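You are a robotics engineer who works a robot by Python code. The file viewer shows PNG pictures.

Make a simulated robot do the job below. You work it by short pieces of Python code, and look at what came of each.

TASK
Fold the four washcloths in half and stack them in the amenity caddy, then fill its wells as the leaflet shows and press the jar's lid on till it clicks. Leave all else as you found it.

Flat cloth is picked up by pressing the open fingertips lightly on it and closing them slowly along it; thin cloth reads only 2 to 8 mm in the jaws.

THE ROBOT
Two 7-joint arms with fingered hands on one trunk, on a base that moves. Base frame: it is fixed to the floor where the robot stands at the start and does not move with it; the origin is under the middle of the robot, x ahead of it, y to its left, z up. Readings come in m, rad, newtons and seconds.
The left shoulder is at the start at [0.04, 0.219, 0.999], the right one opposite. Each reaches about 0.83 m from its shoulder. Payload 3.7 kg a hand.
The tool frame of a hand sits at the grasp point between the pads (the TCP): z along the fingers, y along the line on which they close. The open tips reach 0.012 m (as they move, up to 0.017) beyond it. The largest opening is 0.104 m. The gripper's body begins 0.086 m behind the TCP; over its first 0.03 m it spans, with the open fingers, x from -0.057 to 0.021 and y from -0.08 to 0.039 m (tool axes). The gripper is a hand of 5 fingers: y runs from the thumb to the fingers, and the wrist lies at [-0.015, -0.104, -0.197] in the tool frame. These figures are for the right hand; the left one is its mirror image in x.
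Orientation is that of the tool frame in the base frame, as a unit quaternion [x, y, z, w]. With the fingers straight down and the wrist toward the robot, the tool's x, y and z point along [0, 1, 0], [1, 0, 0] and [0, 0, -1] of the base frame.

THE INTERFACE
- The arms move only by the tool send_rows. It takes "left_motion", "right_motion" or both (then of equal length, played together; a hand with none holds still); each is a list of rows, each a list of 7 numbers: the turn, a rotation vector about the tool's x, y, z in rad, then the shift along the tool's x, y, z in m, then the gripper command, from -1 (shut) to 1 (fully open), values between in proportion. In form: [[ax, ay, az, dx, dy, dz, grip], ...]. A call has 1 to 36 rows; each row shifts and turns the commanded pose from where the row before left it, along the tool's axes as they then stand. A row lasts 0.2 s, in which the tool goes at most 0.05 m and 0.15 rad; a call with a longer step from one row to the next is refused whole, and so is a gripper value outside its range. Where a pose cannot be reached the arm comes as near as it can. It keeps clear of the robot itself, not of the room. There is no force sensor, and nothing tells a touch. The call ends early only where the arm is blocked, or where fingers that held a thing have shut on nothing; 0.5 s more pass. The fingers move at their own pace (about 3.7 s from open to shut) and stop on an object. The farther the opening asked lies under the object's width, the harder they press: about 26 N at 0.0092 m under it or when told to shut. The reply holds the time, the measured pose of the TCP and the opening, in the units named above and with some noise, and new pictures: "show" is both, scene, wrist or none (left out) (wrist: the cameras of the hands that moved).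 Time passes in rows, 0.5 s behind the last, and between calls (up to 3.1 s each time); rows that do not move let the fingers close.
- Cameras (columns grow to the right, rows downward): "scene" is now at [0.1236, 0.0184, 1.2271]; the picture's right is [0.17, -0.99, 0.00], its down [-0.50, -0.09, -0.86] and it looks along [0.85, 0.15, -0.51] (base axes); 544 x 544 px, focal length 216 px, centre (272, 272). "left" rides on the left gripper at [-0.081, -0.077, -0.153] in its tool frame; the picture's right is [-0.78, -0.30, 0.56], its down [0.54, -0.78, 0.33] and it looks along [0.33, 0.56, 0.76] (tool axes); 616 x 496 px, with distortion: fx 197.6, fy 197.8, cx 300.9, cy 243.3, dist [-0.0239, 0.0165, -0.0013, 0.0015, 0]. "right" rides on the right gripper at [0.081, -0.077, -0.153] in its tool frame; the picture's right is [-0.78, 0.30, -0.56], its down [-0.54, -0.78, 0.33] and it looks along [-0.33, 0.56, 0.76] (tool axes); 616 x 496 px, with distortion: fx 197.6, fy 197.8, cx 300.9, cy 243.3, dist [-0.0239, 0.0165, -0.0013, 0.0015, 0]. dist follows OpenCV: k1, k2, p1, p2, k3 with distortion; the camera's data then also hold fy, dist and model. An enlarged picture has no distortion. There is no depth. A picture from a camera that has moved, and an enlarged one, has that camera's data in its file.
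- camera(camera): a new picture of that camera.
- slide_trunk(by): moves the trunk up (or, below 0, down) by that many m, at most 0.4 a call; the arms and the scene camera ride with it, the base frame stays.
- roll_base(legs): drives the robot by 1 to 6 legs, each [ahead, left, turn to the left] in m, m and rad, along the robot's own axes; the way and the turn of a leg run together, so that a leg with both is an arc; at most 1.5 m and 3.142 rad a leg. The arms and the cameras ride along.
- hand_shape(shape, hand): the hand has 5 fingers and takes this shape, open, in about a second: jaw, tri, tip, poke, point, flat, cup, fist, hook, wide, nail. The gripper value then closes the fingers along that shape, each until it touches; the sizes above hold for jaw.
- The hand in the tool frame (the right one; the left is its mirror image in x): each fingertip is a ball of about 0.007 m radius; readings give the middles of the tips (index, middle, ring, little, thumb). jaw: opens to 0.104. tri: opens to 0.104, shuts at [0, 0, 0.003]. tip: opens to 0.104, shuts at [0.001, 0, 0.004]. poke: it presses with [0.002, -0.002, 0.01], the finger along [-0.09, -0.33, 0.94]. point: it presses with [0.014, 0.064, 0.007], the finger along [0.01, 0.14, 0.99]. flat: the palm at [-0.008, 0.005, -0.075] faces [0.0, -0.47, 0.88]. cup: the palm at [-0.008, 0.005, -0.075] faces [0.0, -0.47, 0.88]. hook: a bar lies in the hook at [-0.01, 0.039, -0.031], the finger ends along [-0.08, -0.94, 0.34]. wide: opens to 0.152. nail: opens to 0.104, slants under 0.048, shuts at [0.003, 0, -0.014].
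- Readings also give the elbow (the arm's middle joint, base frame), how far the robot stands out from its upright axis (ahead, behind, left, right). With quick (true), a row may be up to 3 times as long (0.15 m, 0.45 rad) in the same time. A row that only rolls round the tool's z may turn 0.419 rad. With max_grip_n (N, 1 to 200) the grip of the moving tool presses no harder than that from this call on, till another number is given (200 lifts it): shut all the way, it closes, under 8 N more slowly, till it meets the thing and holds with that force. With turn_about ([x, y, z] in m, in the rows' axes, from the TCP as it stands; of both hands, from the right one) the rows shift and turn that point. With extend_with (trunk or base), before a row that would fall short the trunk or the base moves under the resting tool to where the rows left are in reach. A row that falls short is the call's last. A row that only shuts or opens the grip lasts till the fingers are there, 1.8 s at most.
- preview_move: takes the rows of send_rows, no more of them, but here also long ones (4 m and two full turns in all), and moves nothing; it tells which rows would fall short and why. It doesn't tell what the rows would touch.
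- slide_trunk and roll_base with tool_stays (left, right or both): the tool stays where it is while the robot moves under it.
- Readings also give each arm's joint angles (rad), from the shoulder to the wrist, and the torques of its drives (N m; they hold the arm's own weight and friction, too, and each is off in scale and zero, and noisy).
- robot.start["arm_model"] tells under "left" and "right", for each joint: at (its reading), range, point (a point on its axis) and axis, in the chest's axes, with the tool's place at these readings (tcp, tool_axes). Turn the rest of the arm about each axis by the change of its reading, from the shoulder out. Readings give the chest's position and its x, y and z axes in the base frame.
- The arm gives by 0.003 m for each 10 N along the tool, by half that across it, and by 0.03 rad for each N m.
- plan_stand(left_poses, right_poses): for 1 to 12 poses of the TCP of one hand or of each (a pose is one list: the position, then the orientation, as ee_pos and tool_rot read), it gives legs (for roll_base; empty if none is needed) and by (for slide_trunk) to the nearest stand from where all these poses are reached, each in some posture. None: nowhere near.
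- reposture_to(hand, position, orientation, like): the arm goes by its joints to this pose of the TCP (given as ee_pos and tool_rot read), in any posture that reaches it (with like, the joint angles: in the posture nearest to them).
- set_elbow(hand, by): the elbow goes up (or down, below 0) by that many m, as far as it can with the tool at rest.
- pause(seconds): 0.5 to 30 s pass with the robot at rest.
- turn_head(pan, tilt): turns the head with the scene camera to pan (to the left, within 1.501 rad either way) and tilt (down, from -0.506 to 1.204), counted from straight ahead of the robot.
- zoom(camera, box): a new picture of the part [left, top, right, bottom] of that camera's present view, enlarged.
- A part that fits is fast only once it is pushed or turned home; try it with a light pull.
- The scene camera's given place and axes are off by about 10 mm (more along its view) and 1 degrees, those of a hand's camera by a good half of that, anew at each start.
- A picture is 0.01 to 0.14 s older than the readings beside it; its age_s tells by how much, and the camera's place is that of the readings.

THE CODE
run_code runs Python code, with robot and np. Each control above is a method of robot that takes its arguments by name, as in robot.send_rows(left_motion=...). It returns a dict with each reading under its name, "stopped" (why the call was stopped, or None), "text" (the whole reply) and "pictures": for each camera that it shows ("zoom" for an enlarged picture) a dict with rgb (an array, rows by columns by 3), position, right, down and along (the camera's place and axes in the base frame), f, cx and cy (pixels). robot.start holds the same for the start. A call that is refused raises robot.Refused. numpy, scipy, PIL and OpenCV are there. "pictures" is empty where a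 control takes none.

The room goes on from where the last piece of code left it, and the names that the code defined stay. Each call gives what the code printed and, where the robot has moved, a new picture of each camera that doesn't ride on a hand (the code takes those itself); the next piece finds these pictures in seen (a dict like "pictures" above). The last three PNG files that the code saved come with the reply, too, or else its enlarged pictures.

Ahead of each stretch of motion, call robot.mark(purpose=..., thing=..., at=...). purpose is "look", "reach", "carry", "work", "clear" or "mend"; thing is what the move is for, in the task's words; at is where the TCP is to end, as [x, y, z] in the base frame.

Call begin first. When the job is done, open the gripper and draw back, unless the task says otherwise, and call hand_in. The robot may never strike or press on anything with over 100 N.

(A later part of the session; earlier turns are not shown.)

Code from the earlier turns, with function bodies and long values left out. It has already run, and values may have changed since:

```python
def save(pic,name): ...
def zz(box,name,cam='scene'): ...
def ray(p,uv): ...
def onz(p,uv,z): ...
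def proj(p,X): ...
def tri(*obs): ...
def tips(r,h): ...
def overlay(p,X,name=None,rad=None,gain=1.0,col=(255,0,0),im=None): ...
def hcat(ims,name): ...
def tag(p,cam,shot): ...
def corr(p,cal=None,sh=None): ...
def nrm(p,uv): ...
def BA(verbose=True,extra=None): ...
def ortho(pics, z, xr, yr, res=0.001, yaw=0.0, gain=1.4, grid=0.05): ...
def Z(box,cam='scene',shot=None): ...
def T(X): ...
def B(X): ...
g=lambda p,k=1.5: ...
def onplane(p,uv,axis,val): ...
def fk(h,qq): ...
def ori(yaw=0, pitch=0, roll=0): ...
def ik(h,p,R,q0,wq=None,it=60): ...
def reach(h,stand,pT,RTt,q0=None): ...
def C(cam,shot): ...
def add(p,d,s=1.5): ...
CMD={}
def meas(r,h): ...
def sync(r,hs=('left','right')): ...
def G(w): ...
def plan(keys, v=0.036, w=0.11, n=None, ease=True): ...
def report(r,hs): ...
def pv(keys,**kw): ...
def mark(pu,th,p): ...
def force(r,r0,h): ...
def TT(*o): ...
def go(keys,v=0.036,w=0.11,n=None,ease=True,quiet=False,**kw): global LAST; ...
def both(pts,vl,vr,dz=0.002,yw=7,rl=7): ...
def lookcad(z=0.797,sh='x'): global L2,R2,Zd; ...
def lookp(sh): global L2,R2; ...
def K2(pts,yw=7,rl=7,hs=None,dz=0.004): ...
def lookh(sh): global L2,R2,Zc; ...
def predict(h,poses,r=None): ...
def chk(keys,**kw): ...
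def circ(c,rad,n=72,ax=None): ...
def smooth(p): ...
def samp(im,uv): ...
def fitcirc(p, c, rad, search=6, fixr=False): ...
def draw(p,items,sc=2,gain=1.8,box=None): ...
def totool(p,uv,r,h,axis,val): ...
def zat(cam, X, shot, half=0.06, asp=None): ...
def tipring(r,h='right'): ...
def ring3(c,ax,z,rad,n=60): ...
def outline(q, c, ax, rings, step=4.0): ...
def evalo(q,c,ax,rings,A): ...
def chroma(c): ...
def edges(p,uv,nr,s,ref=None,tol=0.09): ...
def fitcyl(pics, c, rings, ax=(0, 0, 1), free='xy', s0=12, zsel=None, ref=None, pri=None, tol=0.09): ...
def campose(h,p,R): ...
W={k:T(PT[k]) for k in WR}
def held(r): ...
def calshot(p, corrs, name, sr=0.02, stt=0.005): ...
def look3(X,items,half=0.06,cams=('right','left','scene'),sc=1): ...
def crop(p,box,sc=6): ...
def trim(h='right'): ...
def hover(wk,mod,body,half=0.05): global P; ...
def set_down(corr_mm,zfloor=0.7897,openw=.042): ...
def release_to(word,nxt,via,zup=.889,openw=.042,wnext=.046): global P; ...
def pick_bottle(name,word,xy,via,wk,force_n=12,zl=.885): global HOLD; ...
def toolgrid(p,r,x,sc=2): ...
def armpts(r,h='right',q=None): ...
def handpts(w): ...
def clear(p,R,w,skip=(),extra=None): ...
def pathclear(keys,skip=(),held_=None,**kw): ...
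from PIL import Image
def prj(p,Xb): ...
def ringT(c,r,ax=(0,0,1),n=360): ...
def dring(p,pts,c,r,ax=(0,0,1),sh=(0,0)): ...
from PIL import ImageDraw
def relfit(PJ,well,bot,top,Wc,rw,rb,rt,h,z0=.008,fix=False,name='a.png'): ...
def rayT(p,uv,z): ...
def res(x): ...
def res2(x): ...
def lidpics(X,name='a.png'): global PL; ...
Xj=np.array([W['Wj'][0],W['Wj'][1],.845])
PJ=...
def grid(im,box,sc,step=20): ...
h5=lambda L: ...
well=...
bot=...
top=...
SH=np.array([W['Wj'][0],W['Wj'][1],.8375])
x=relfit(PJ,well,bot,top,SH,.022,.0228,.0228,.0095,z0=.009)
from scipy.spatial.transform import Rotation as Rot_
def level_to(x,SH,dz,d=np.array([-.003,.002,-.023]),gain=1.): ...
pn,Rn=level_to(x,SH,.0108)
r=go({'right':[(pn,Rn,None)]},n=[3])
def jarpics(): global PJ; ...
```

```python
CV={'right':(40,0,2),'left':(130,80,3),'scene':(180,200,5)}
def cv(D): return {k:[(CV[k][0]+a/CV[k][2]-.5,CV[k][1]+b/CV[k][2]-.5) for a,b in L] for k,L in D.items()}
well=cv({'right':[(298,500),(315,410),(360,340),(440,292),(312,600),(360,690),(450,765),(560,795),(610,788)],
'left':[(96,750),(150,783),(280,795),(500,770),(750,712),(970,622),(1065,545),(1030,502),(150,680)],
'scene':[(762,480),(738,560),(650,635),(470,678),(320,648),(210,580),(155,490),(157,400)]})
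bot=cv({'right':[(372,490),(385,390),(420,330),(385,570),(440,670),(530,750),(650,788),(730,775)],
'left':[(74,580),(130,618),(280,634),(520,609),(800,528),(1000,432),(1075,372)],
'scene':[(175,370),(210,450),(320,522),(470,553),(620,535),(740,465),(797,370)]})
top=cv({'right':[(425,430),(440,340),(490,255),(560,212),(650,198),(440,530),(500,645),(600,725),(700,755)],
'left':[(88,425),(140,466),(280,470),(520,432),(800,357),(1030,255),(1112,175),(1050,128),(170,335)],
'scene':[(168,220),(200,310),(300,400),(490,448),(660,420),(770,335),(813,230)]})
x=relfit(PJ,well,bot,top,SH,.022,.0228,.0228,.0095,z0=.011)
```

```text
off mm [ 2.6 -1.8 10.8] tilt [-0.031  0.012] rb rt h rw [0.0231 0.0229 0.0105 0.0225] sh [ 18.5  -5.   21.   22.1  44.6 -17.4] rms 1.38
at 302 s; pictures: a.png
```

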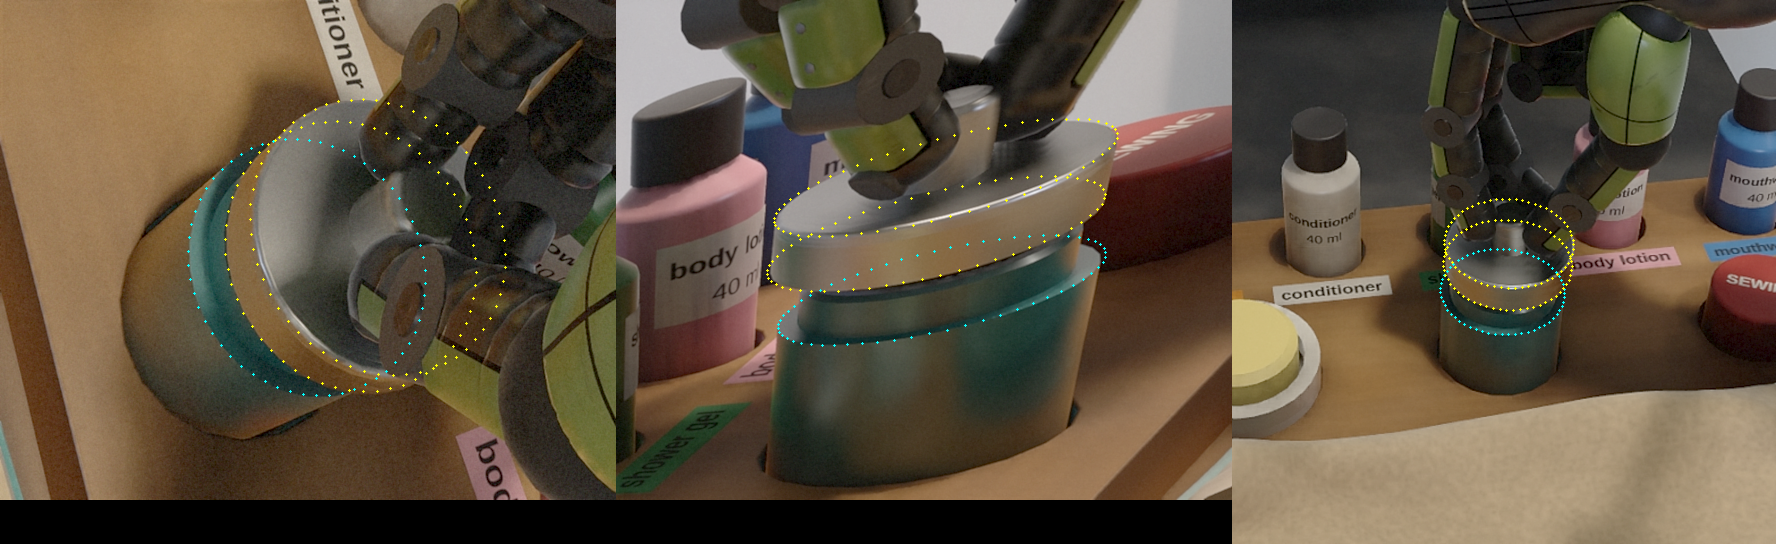

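```python
pn,Rn=level_to(x,SH,.0098,gain=.85);print(pn-CMD['right'][0])
r0=r
r=go({'right':[(pn,Rn,None),(pn-[0,0,.004],None,None)]},n=[1,1])
print(force(r,r0,'right'))
def jar3():
    global PJ
    PJ={'right':zat('right',Xj+[0,0,.003],None,.03),'left':zat('left',Xj+[0,0,.003],'LF',.03),'scene':zat('scene',Xj+[0,0,.003],'SF',.03)}
    hcat([g(PJ['right'],1.8).crop((60,30,520,470)).resize((690,660),Image.LANCZOS),g(PJ['left'],1.8).crop((120,60,560,500)).resize((660,660),Image.LANCZOS),g(PJ['scene'],1.8).crop((180,190,360,410)).resize((540,660),Image.LANCZOS)],'a.png')
jar3();print(np.round(r['right_fingertips'],4))
```

```text
[-0.002   0.0016 -0.0011]
right p [ 0.7139 -0.2964  0.8687] err [ 0.7 -0.2 -1.1] rot [ 0.1  0.1 -0.1] w 0.0026 elb [ 0.5  -0.65  1.  ] q [1.44, 1.42, -1.23, 2.11, 1.63, -1.02, 0.23]
t 302.7 stopped None chest z 1.0003
[ 3.   2.4 -1.9]
[[ 0.009   0.0112  0.0036]
 [-0.0088 -0.0033 -0.0005]
 [-0.0256 -0.0041 -0.0661]
 [-0.0369 -0.0057 -0.0707]
 [ 0.0001 -0.0088  0.0019]]
at 303 s; pictures: scene, a.png
```

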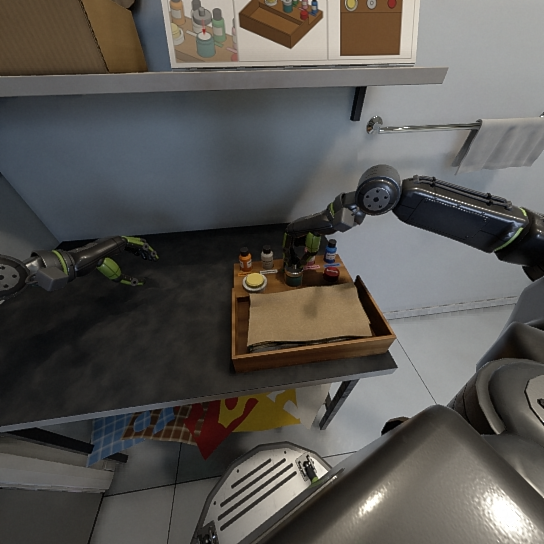

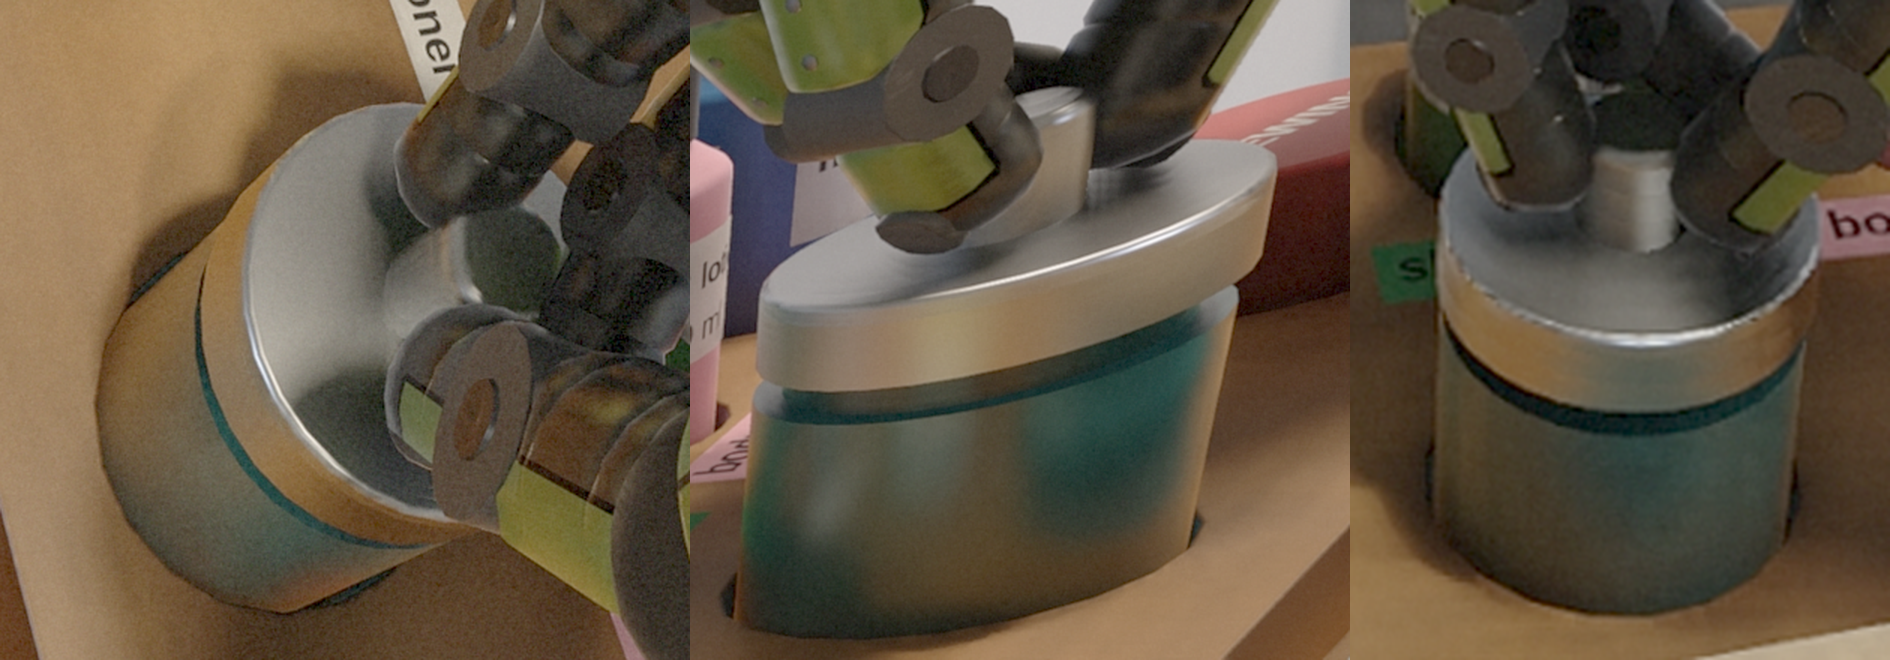

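```python
rfree=r;pz=CMD['right'][0].copy()
mark('work',"jar's lid",pz-[0,0,.007])
r=go({'right':[(pz-[0,0,.010],None,None)]},n=[4])
print(force(r,rfree,'right'))
jar3();print(np.round(r['right_fingertips'],4))
```

```text
right p [ 0.714  -0.2961  0.8639] err [0.7 0.1 4.1] rot [ 0.2 -0.2 -0.2] w 0.0033 elb [ 0.5  -0.65  1.  ] q [1.42, 1.42, -1.24, 2.11, 1.62, -1.0, 0.23]
t 303.9 stopped None chest z 1.0003
[-1.4 -1.7  9.4]
[[ 0.009   0.0112  0.0036]
 [-0.0088 -0.0033 -0.0005]
 [-0.0256 -0.0041 -0.0661]
 [-0.0369 -0.0057 -0.0707]
 [ 0.0001 -0.0101  0.0025]]
at 304 s; pictures: scene, a.png
```

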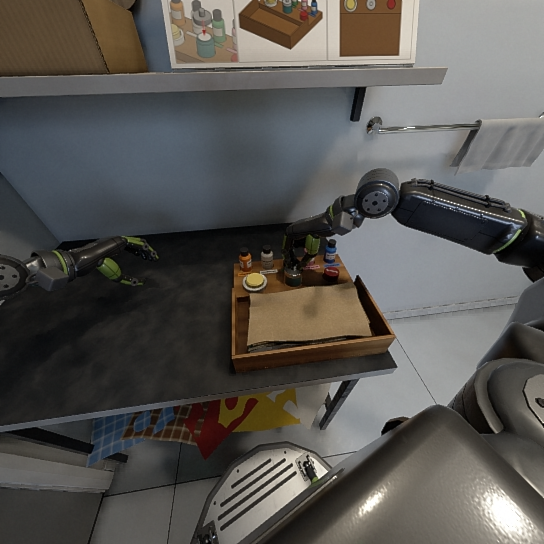

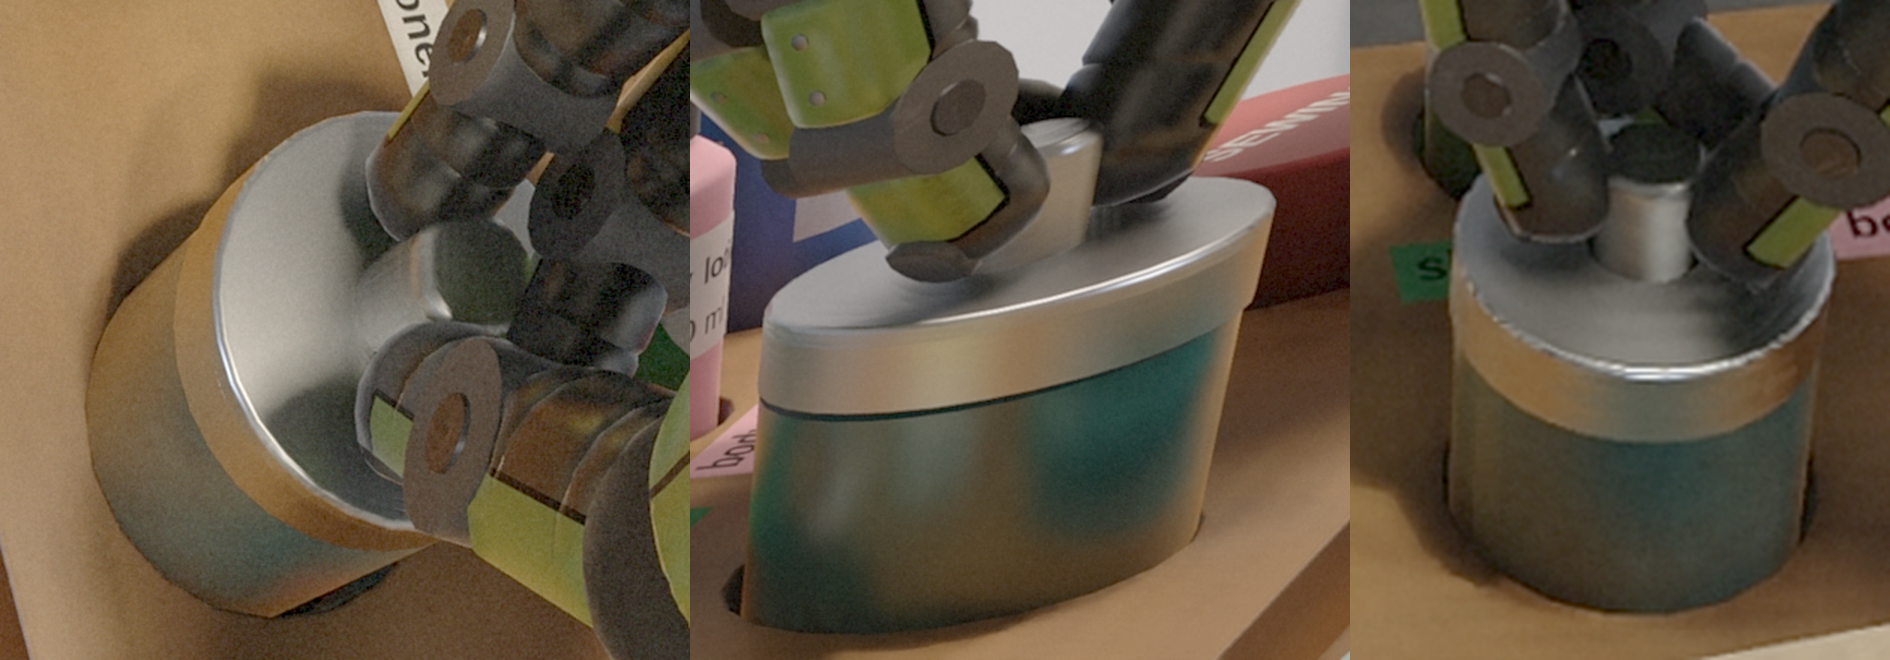

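```python
r=go({'right':[(pz-[0,0,.0175],None,None)]},n=[3])
print(force(r,rfree,'right'))
jar3();print(np.round(r['right_fingertips'],4))
```

```text
right p [ 0.7128 -0.2958  0.8626] err [-0.4  0.4 10.3] rot [ 0.2 -0.5 -0.2] w 0.0036 elb [ 0.5  -0.65  1.  ] q [1.42, 1.42, -1.24, 2.12, 1.61, -1.0, 0.23]
t 304.8 stopped None chest z 1.0005
[-3.  -2.5 19.6]
[[ 0.0099  0.0104  0.004 ]
 [-0.01   -0.0024 -0.0001]
 [-0.0256 -0.0041 -0.0661]
 [-0.0369 -0.0057 -0.0707]
 [ 0.0007 -0.009   0.0018]]
at 305 s; pictures: scene, a.png
```

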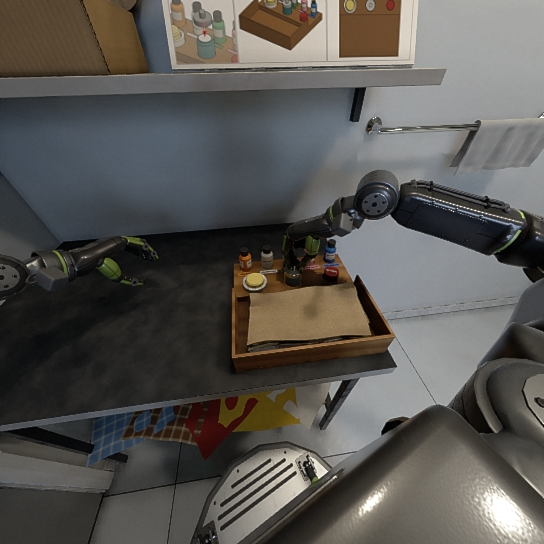

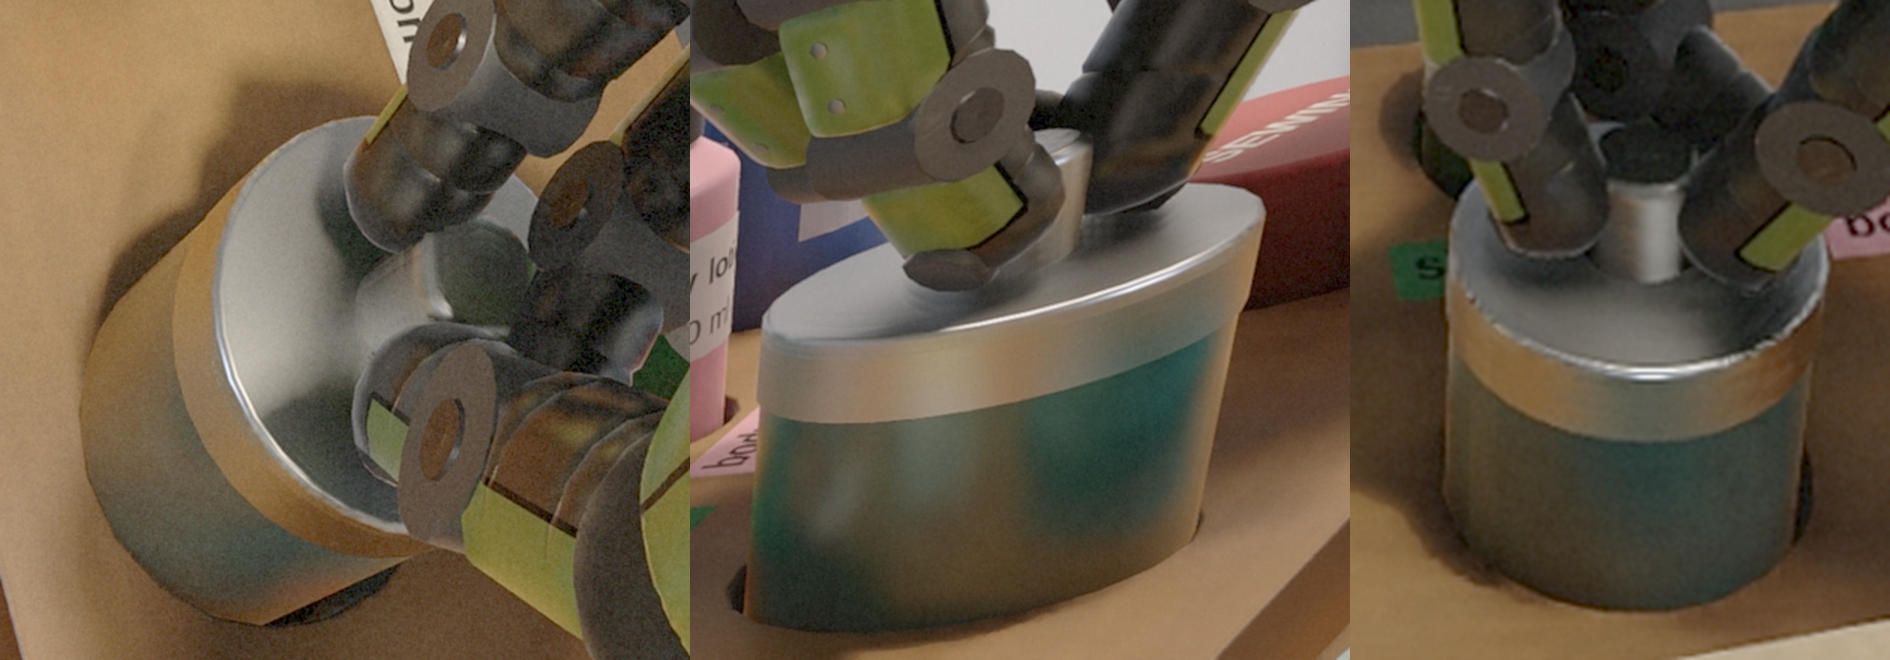

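```python
Jpress=dict(PJ)
mark('work',"jar's lid",(pz[0],pz[1],.869))
r=go({'right':[((pz[0],pz[1],.8635),None,None),((pz[0],pz[1],.8695),None,None)]},n=[2,2])
print(force(r,rfree,'right'))
jar3();print(np.round(r['right_fingertips'],4))
```

```text
right p [ 0.7136 -0.2957  0.8683] err [ 0.4  0.5 -1.2] rot [ 0.   0.1 -0.1] w 0.002 elb [ 0.5  -0.65  1.  ] q [1.43, 1.42, -1.22, 2.11, 1.63, -1.03, 0.23]
t 306.0 stopped None chest z 1.0002
[-0.7  0.8 -2.1]
[[ 0.0102  0.0131  0.0044]
 [-0.0103 -0.0021  0.    ]
 [-0.0256 -0.0041 -0.0661]
 [-0.0369 -0.0057 -0.0707]
 [ 0.0014 -0.0078  0.0023]]
at 306 s; pictures: scene, a.png
```

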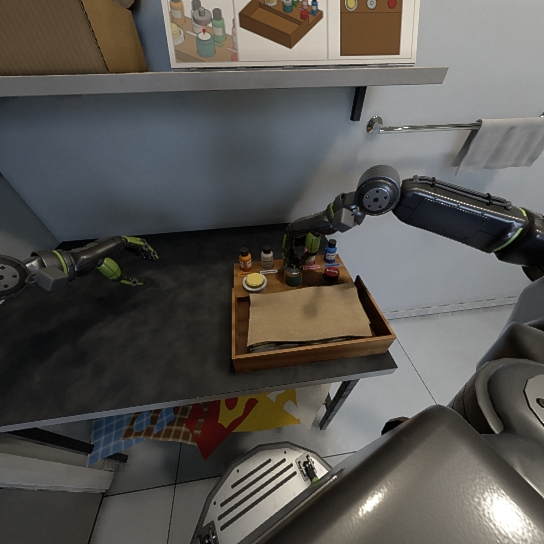

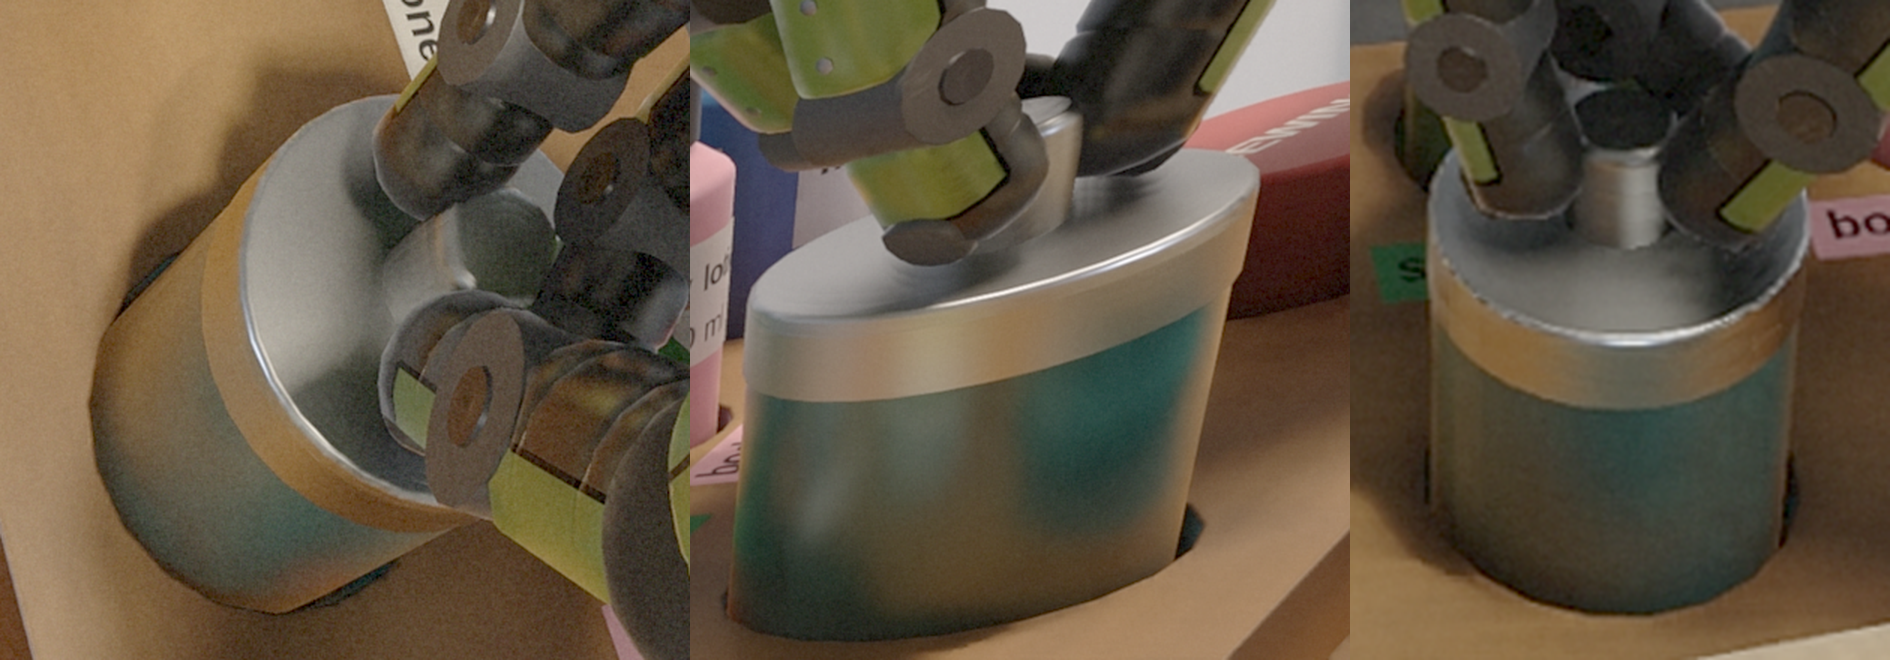

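```python
kk={'right':[((pz[0]-.001,pz[1],.905),None,None),((.66,-.33,.95),ori(45),G(.06)),((.56,-.42,.985),ori(40),G(.08))]}
mark('carry','jar',(pz[0],pz[1],.8635))
r=go({'right':[((pz[0]-.0005,pz[1],.8632),None,None)]},n=[2])
print(force(r,rfree,'right'))
mark('clear',"jar's lid",(.56,-.42,.985))
r=go({'right':[(None,None,G(.026))]},n=[1])
jar3()
pv(kk,v=[.022,.035,.04]); chk(kk,v=[.022,.035,.04]); pathclear(kk,skip=['lid','jar'],v=[.022,.035,.04])
```

```text
right p [ 0.7132 -0.2958  0.8639] err [0.5 0.4 0.7] rot [ 0.1  0.  -0.2] w 0.002 elb [ 0.5  -0.65  1.  ] q [1.42, 1.42, -1.23, 2.12, 1.62, -1.01, 0.23]
t 307.1 stopped None chest z 1.0003
[-1.7 -2.3  2.7]
right p [ 0.7127 -0.2957  0.863 ] err [-0.   0.5 -0.2] rot [ 0.1  0.1 -0.1] w 0.0224 elb [ 0.5  -0.65  1.  ] q [1.41, 1.42, -1.23, 2.12, 1.62, -1.01, 0.23]
t 309.2 stopped None chest z 1.0002
9 rows: every row is in reach
right fingertips at the last pose, as now bent (base frame): [[0.647, -0.258, 0.98], [0.66, -0.271, 0.981], [0.657, -0.3, 1.04], [0.666, -0.308, 1.046], [0.628, -0.297, 0.98]]
right handle 1.074 table 0.214 maxv -0.647 ikerr 0.0000 end elbow [ 0.38 -0.7   1.  ] margins [1.13 0.75 1.37 0.13 0.82 0.39 2.57]
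clear (23, 'w3') at 0.0 of 9 end (130, 'wallR') shelf 0.095
at 309 s; pictures: scene, a.png
```

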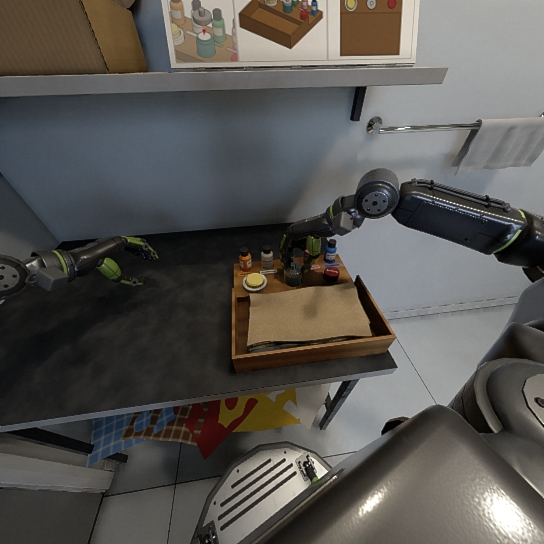

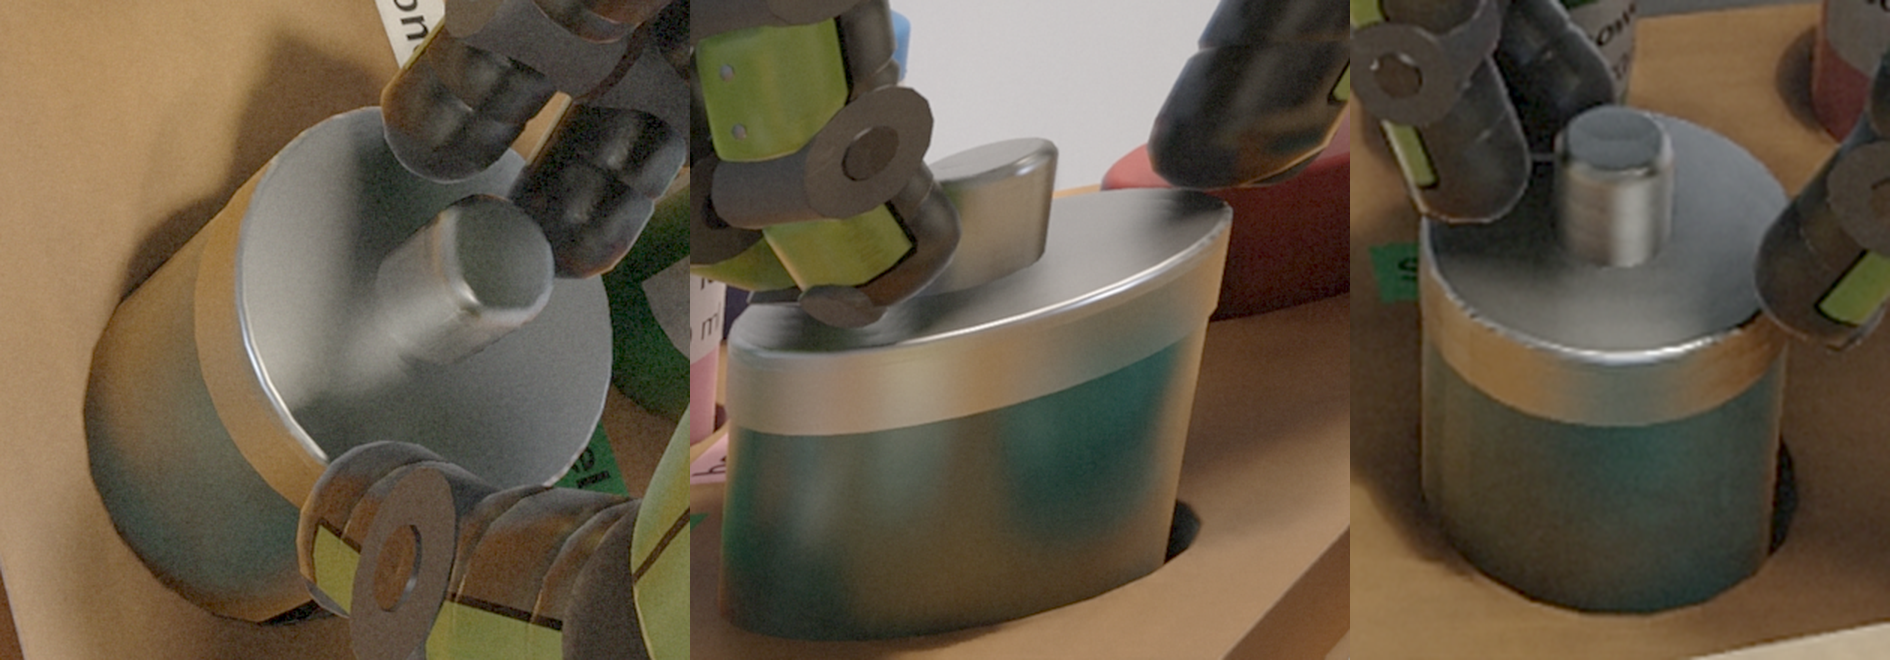

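```python
r=go(kk,v=[.022,.035,.04])
Xc=np.array([.72,-.2924,.83])
F={'scene':zat('scene',np.array([.66,-.29,.82]),'SF',.13),'left':zat('left',Xc,'LF',.09),'right':zat('right',np.array([.68,-.2924,.83]),None,.16)}
g(F['scene'],1.4).resize((1088,1088),Image.LANCZOS).save('a.png')
hcat([g(F['left'],1.5),g(F['right'],1.3)],'b.png')
jz=[zat('left',Xj,'LF',.03),zat('scene',Xj,'SF',.03),zat('right',Xj,None,.04)]
hcat([g(p,1.5) for p in jz],'c.png')
```

```text
right p [ 0.5596 -0.4198  0.984 ] err [-0.4  0.2 -1. ] rot [0.  0.  0.1] w 0.0792 elb [ 0.39 -0.7   0.99] q [1.89, 1.8, -0.93, 2.38, 2.04, -1.64, 0.36]
t 311.7 stopped None chest z 0.9973
at 312 s; pictures: scene, a.png, b.png, c.png
```

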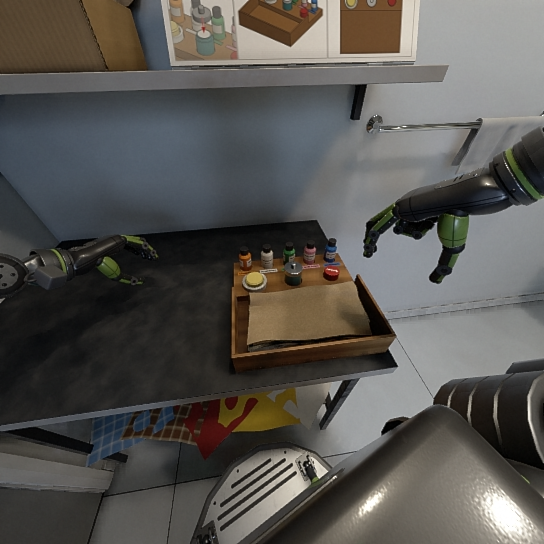

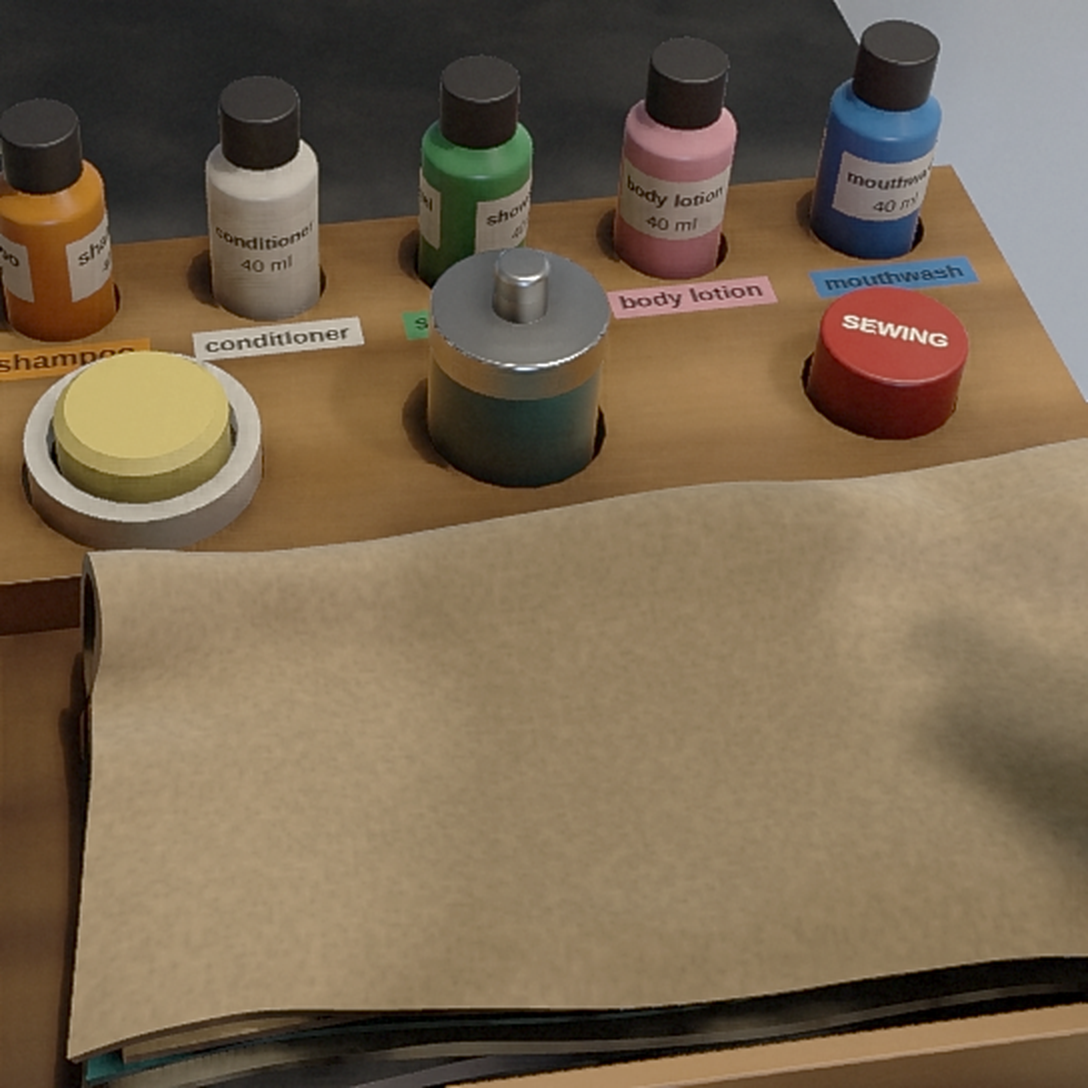

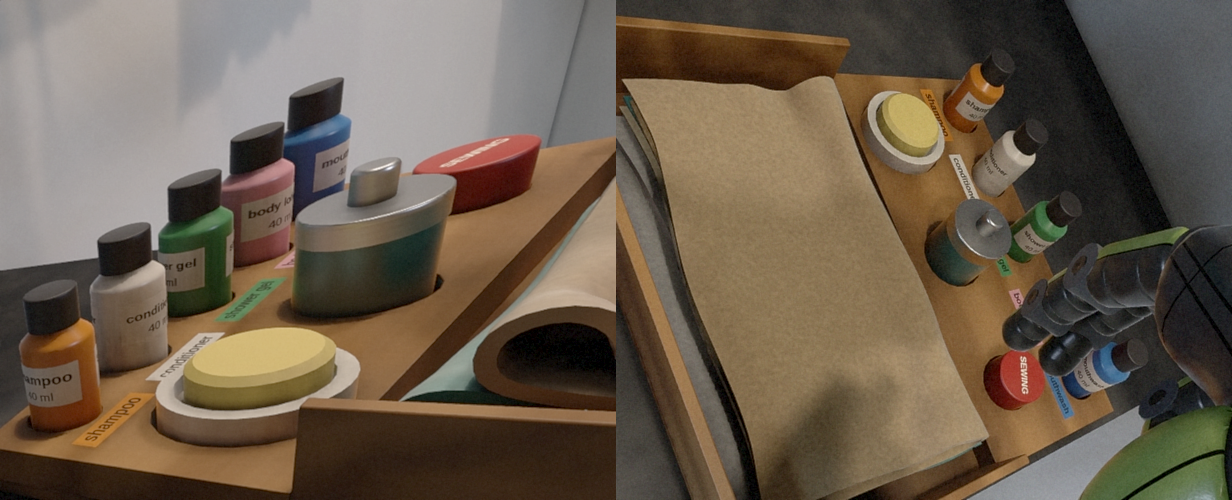

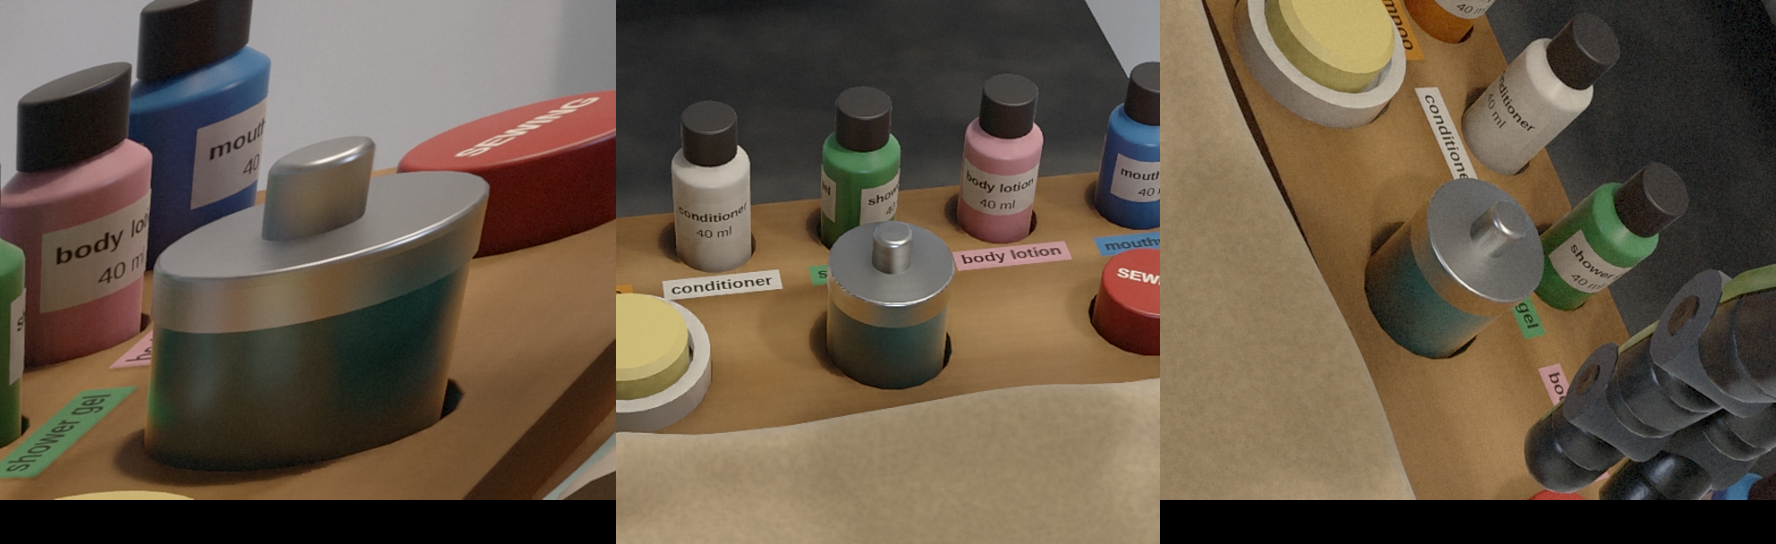

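```python
a=robot.zoom(camera='scene',box=[160,0,430,80])['pictures']['zoom']
b=robot.zoom(camera='scene',box=[220,215,410,390])['pictures']['zoom']
c=robot.camera(camera='right')['pictures']['right'];d=robot.camera(camera='left')['pictures']['left']
g(a,1.1).resize((a['rgb'].shape[1]*2,a['rgb'].shape[0]*2),Image.LANCZOS).save('a.png')
g(b,1.5).resize((b['rgb'].shape[1]*2,b['rgb'].shape[0]*2),Image.LANCZOS).save('b.png')
hcat([g(c,1.3),g(d,1.3)],'c.png')
```

```text
at 312 s; pictures: a.png, b.png, c.png
```

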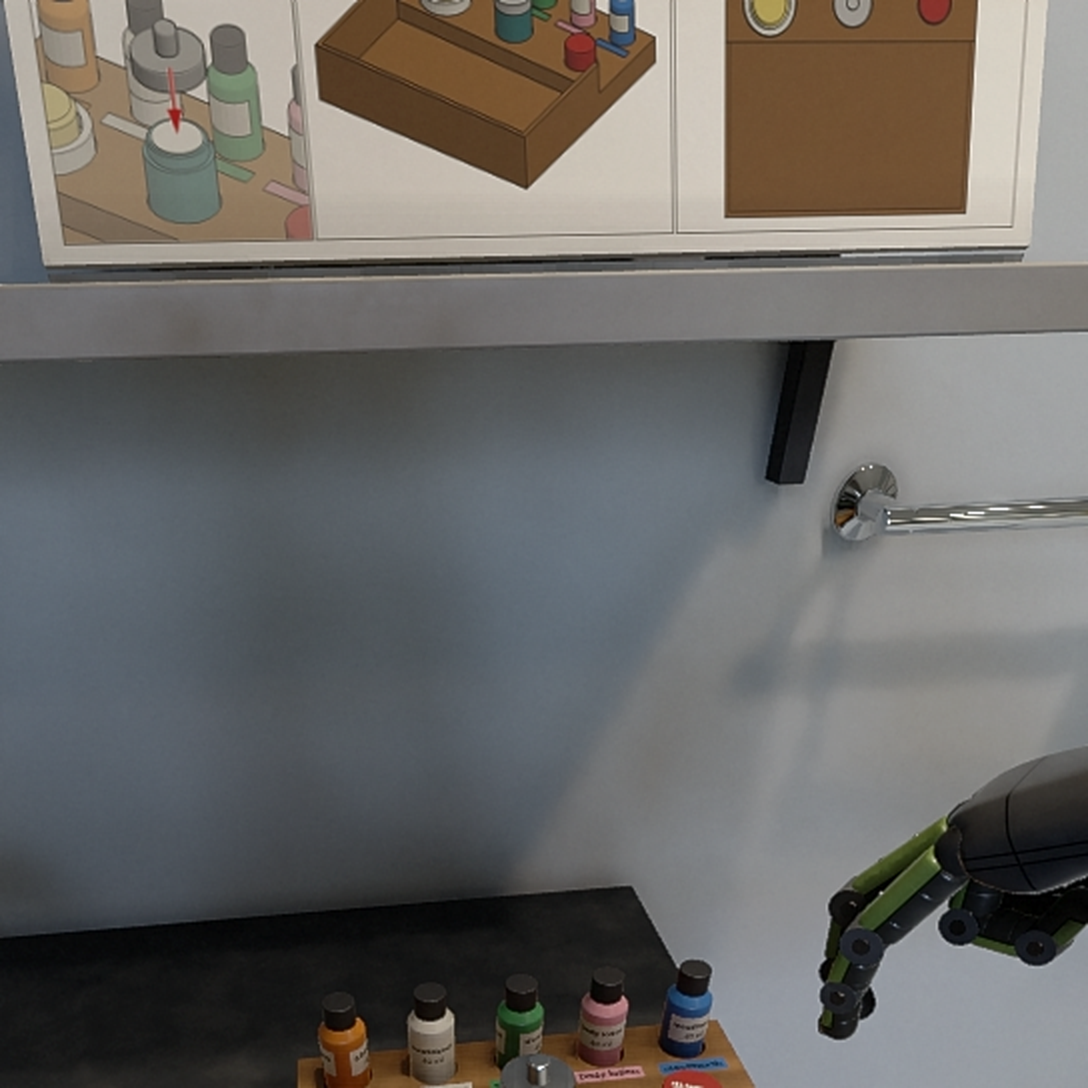

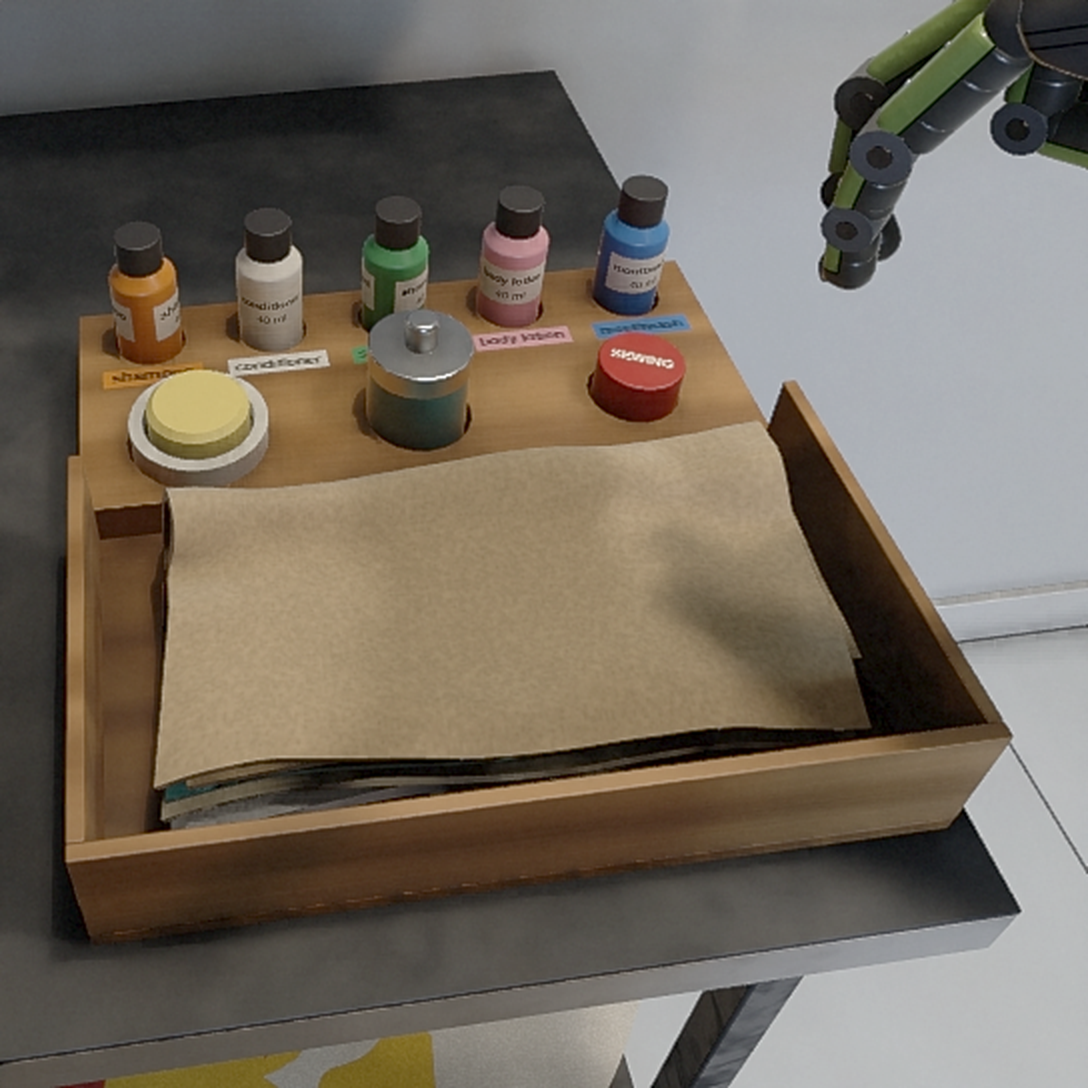

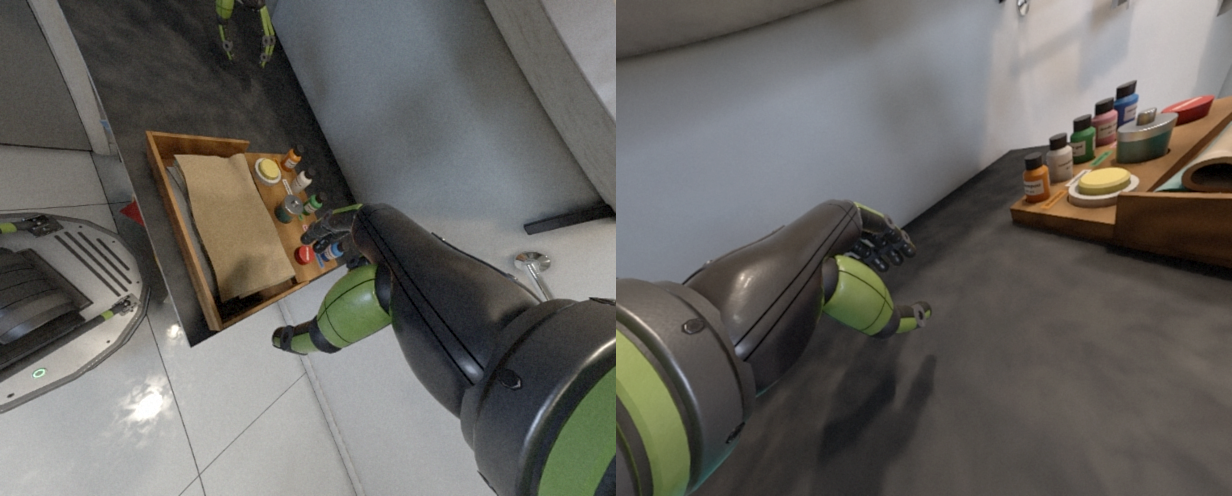

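Request:
hand_in()

```text
Handed in.
```

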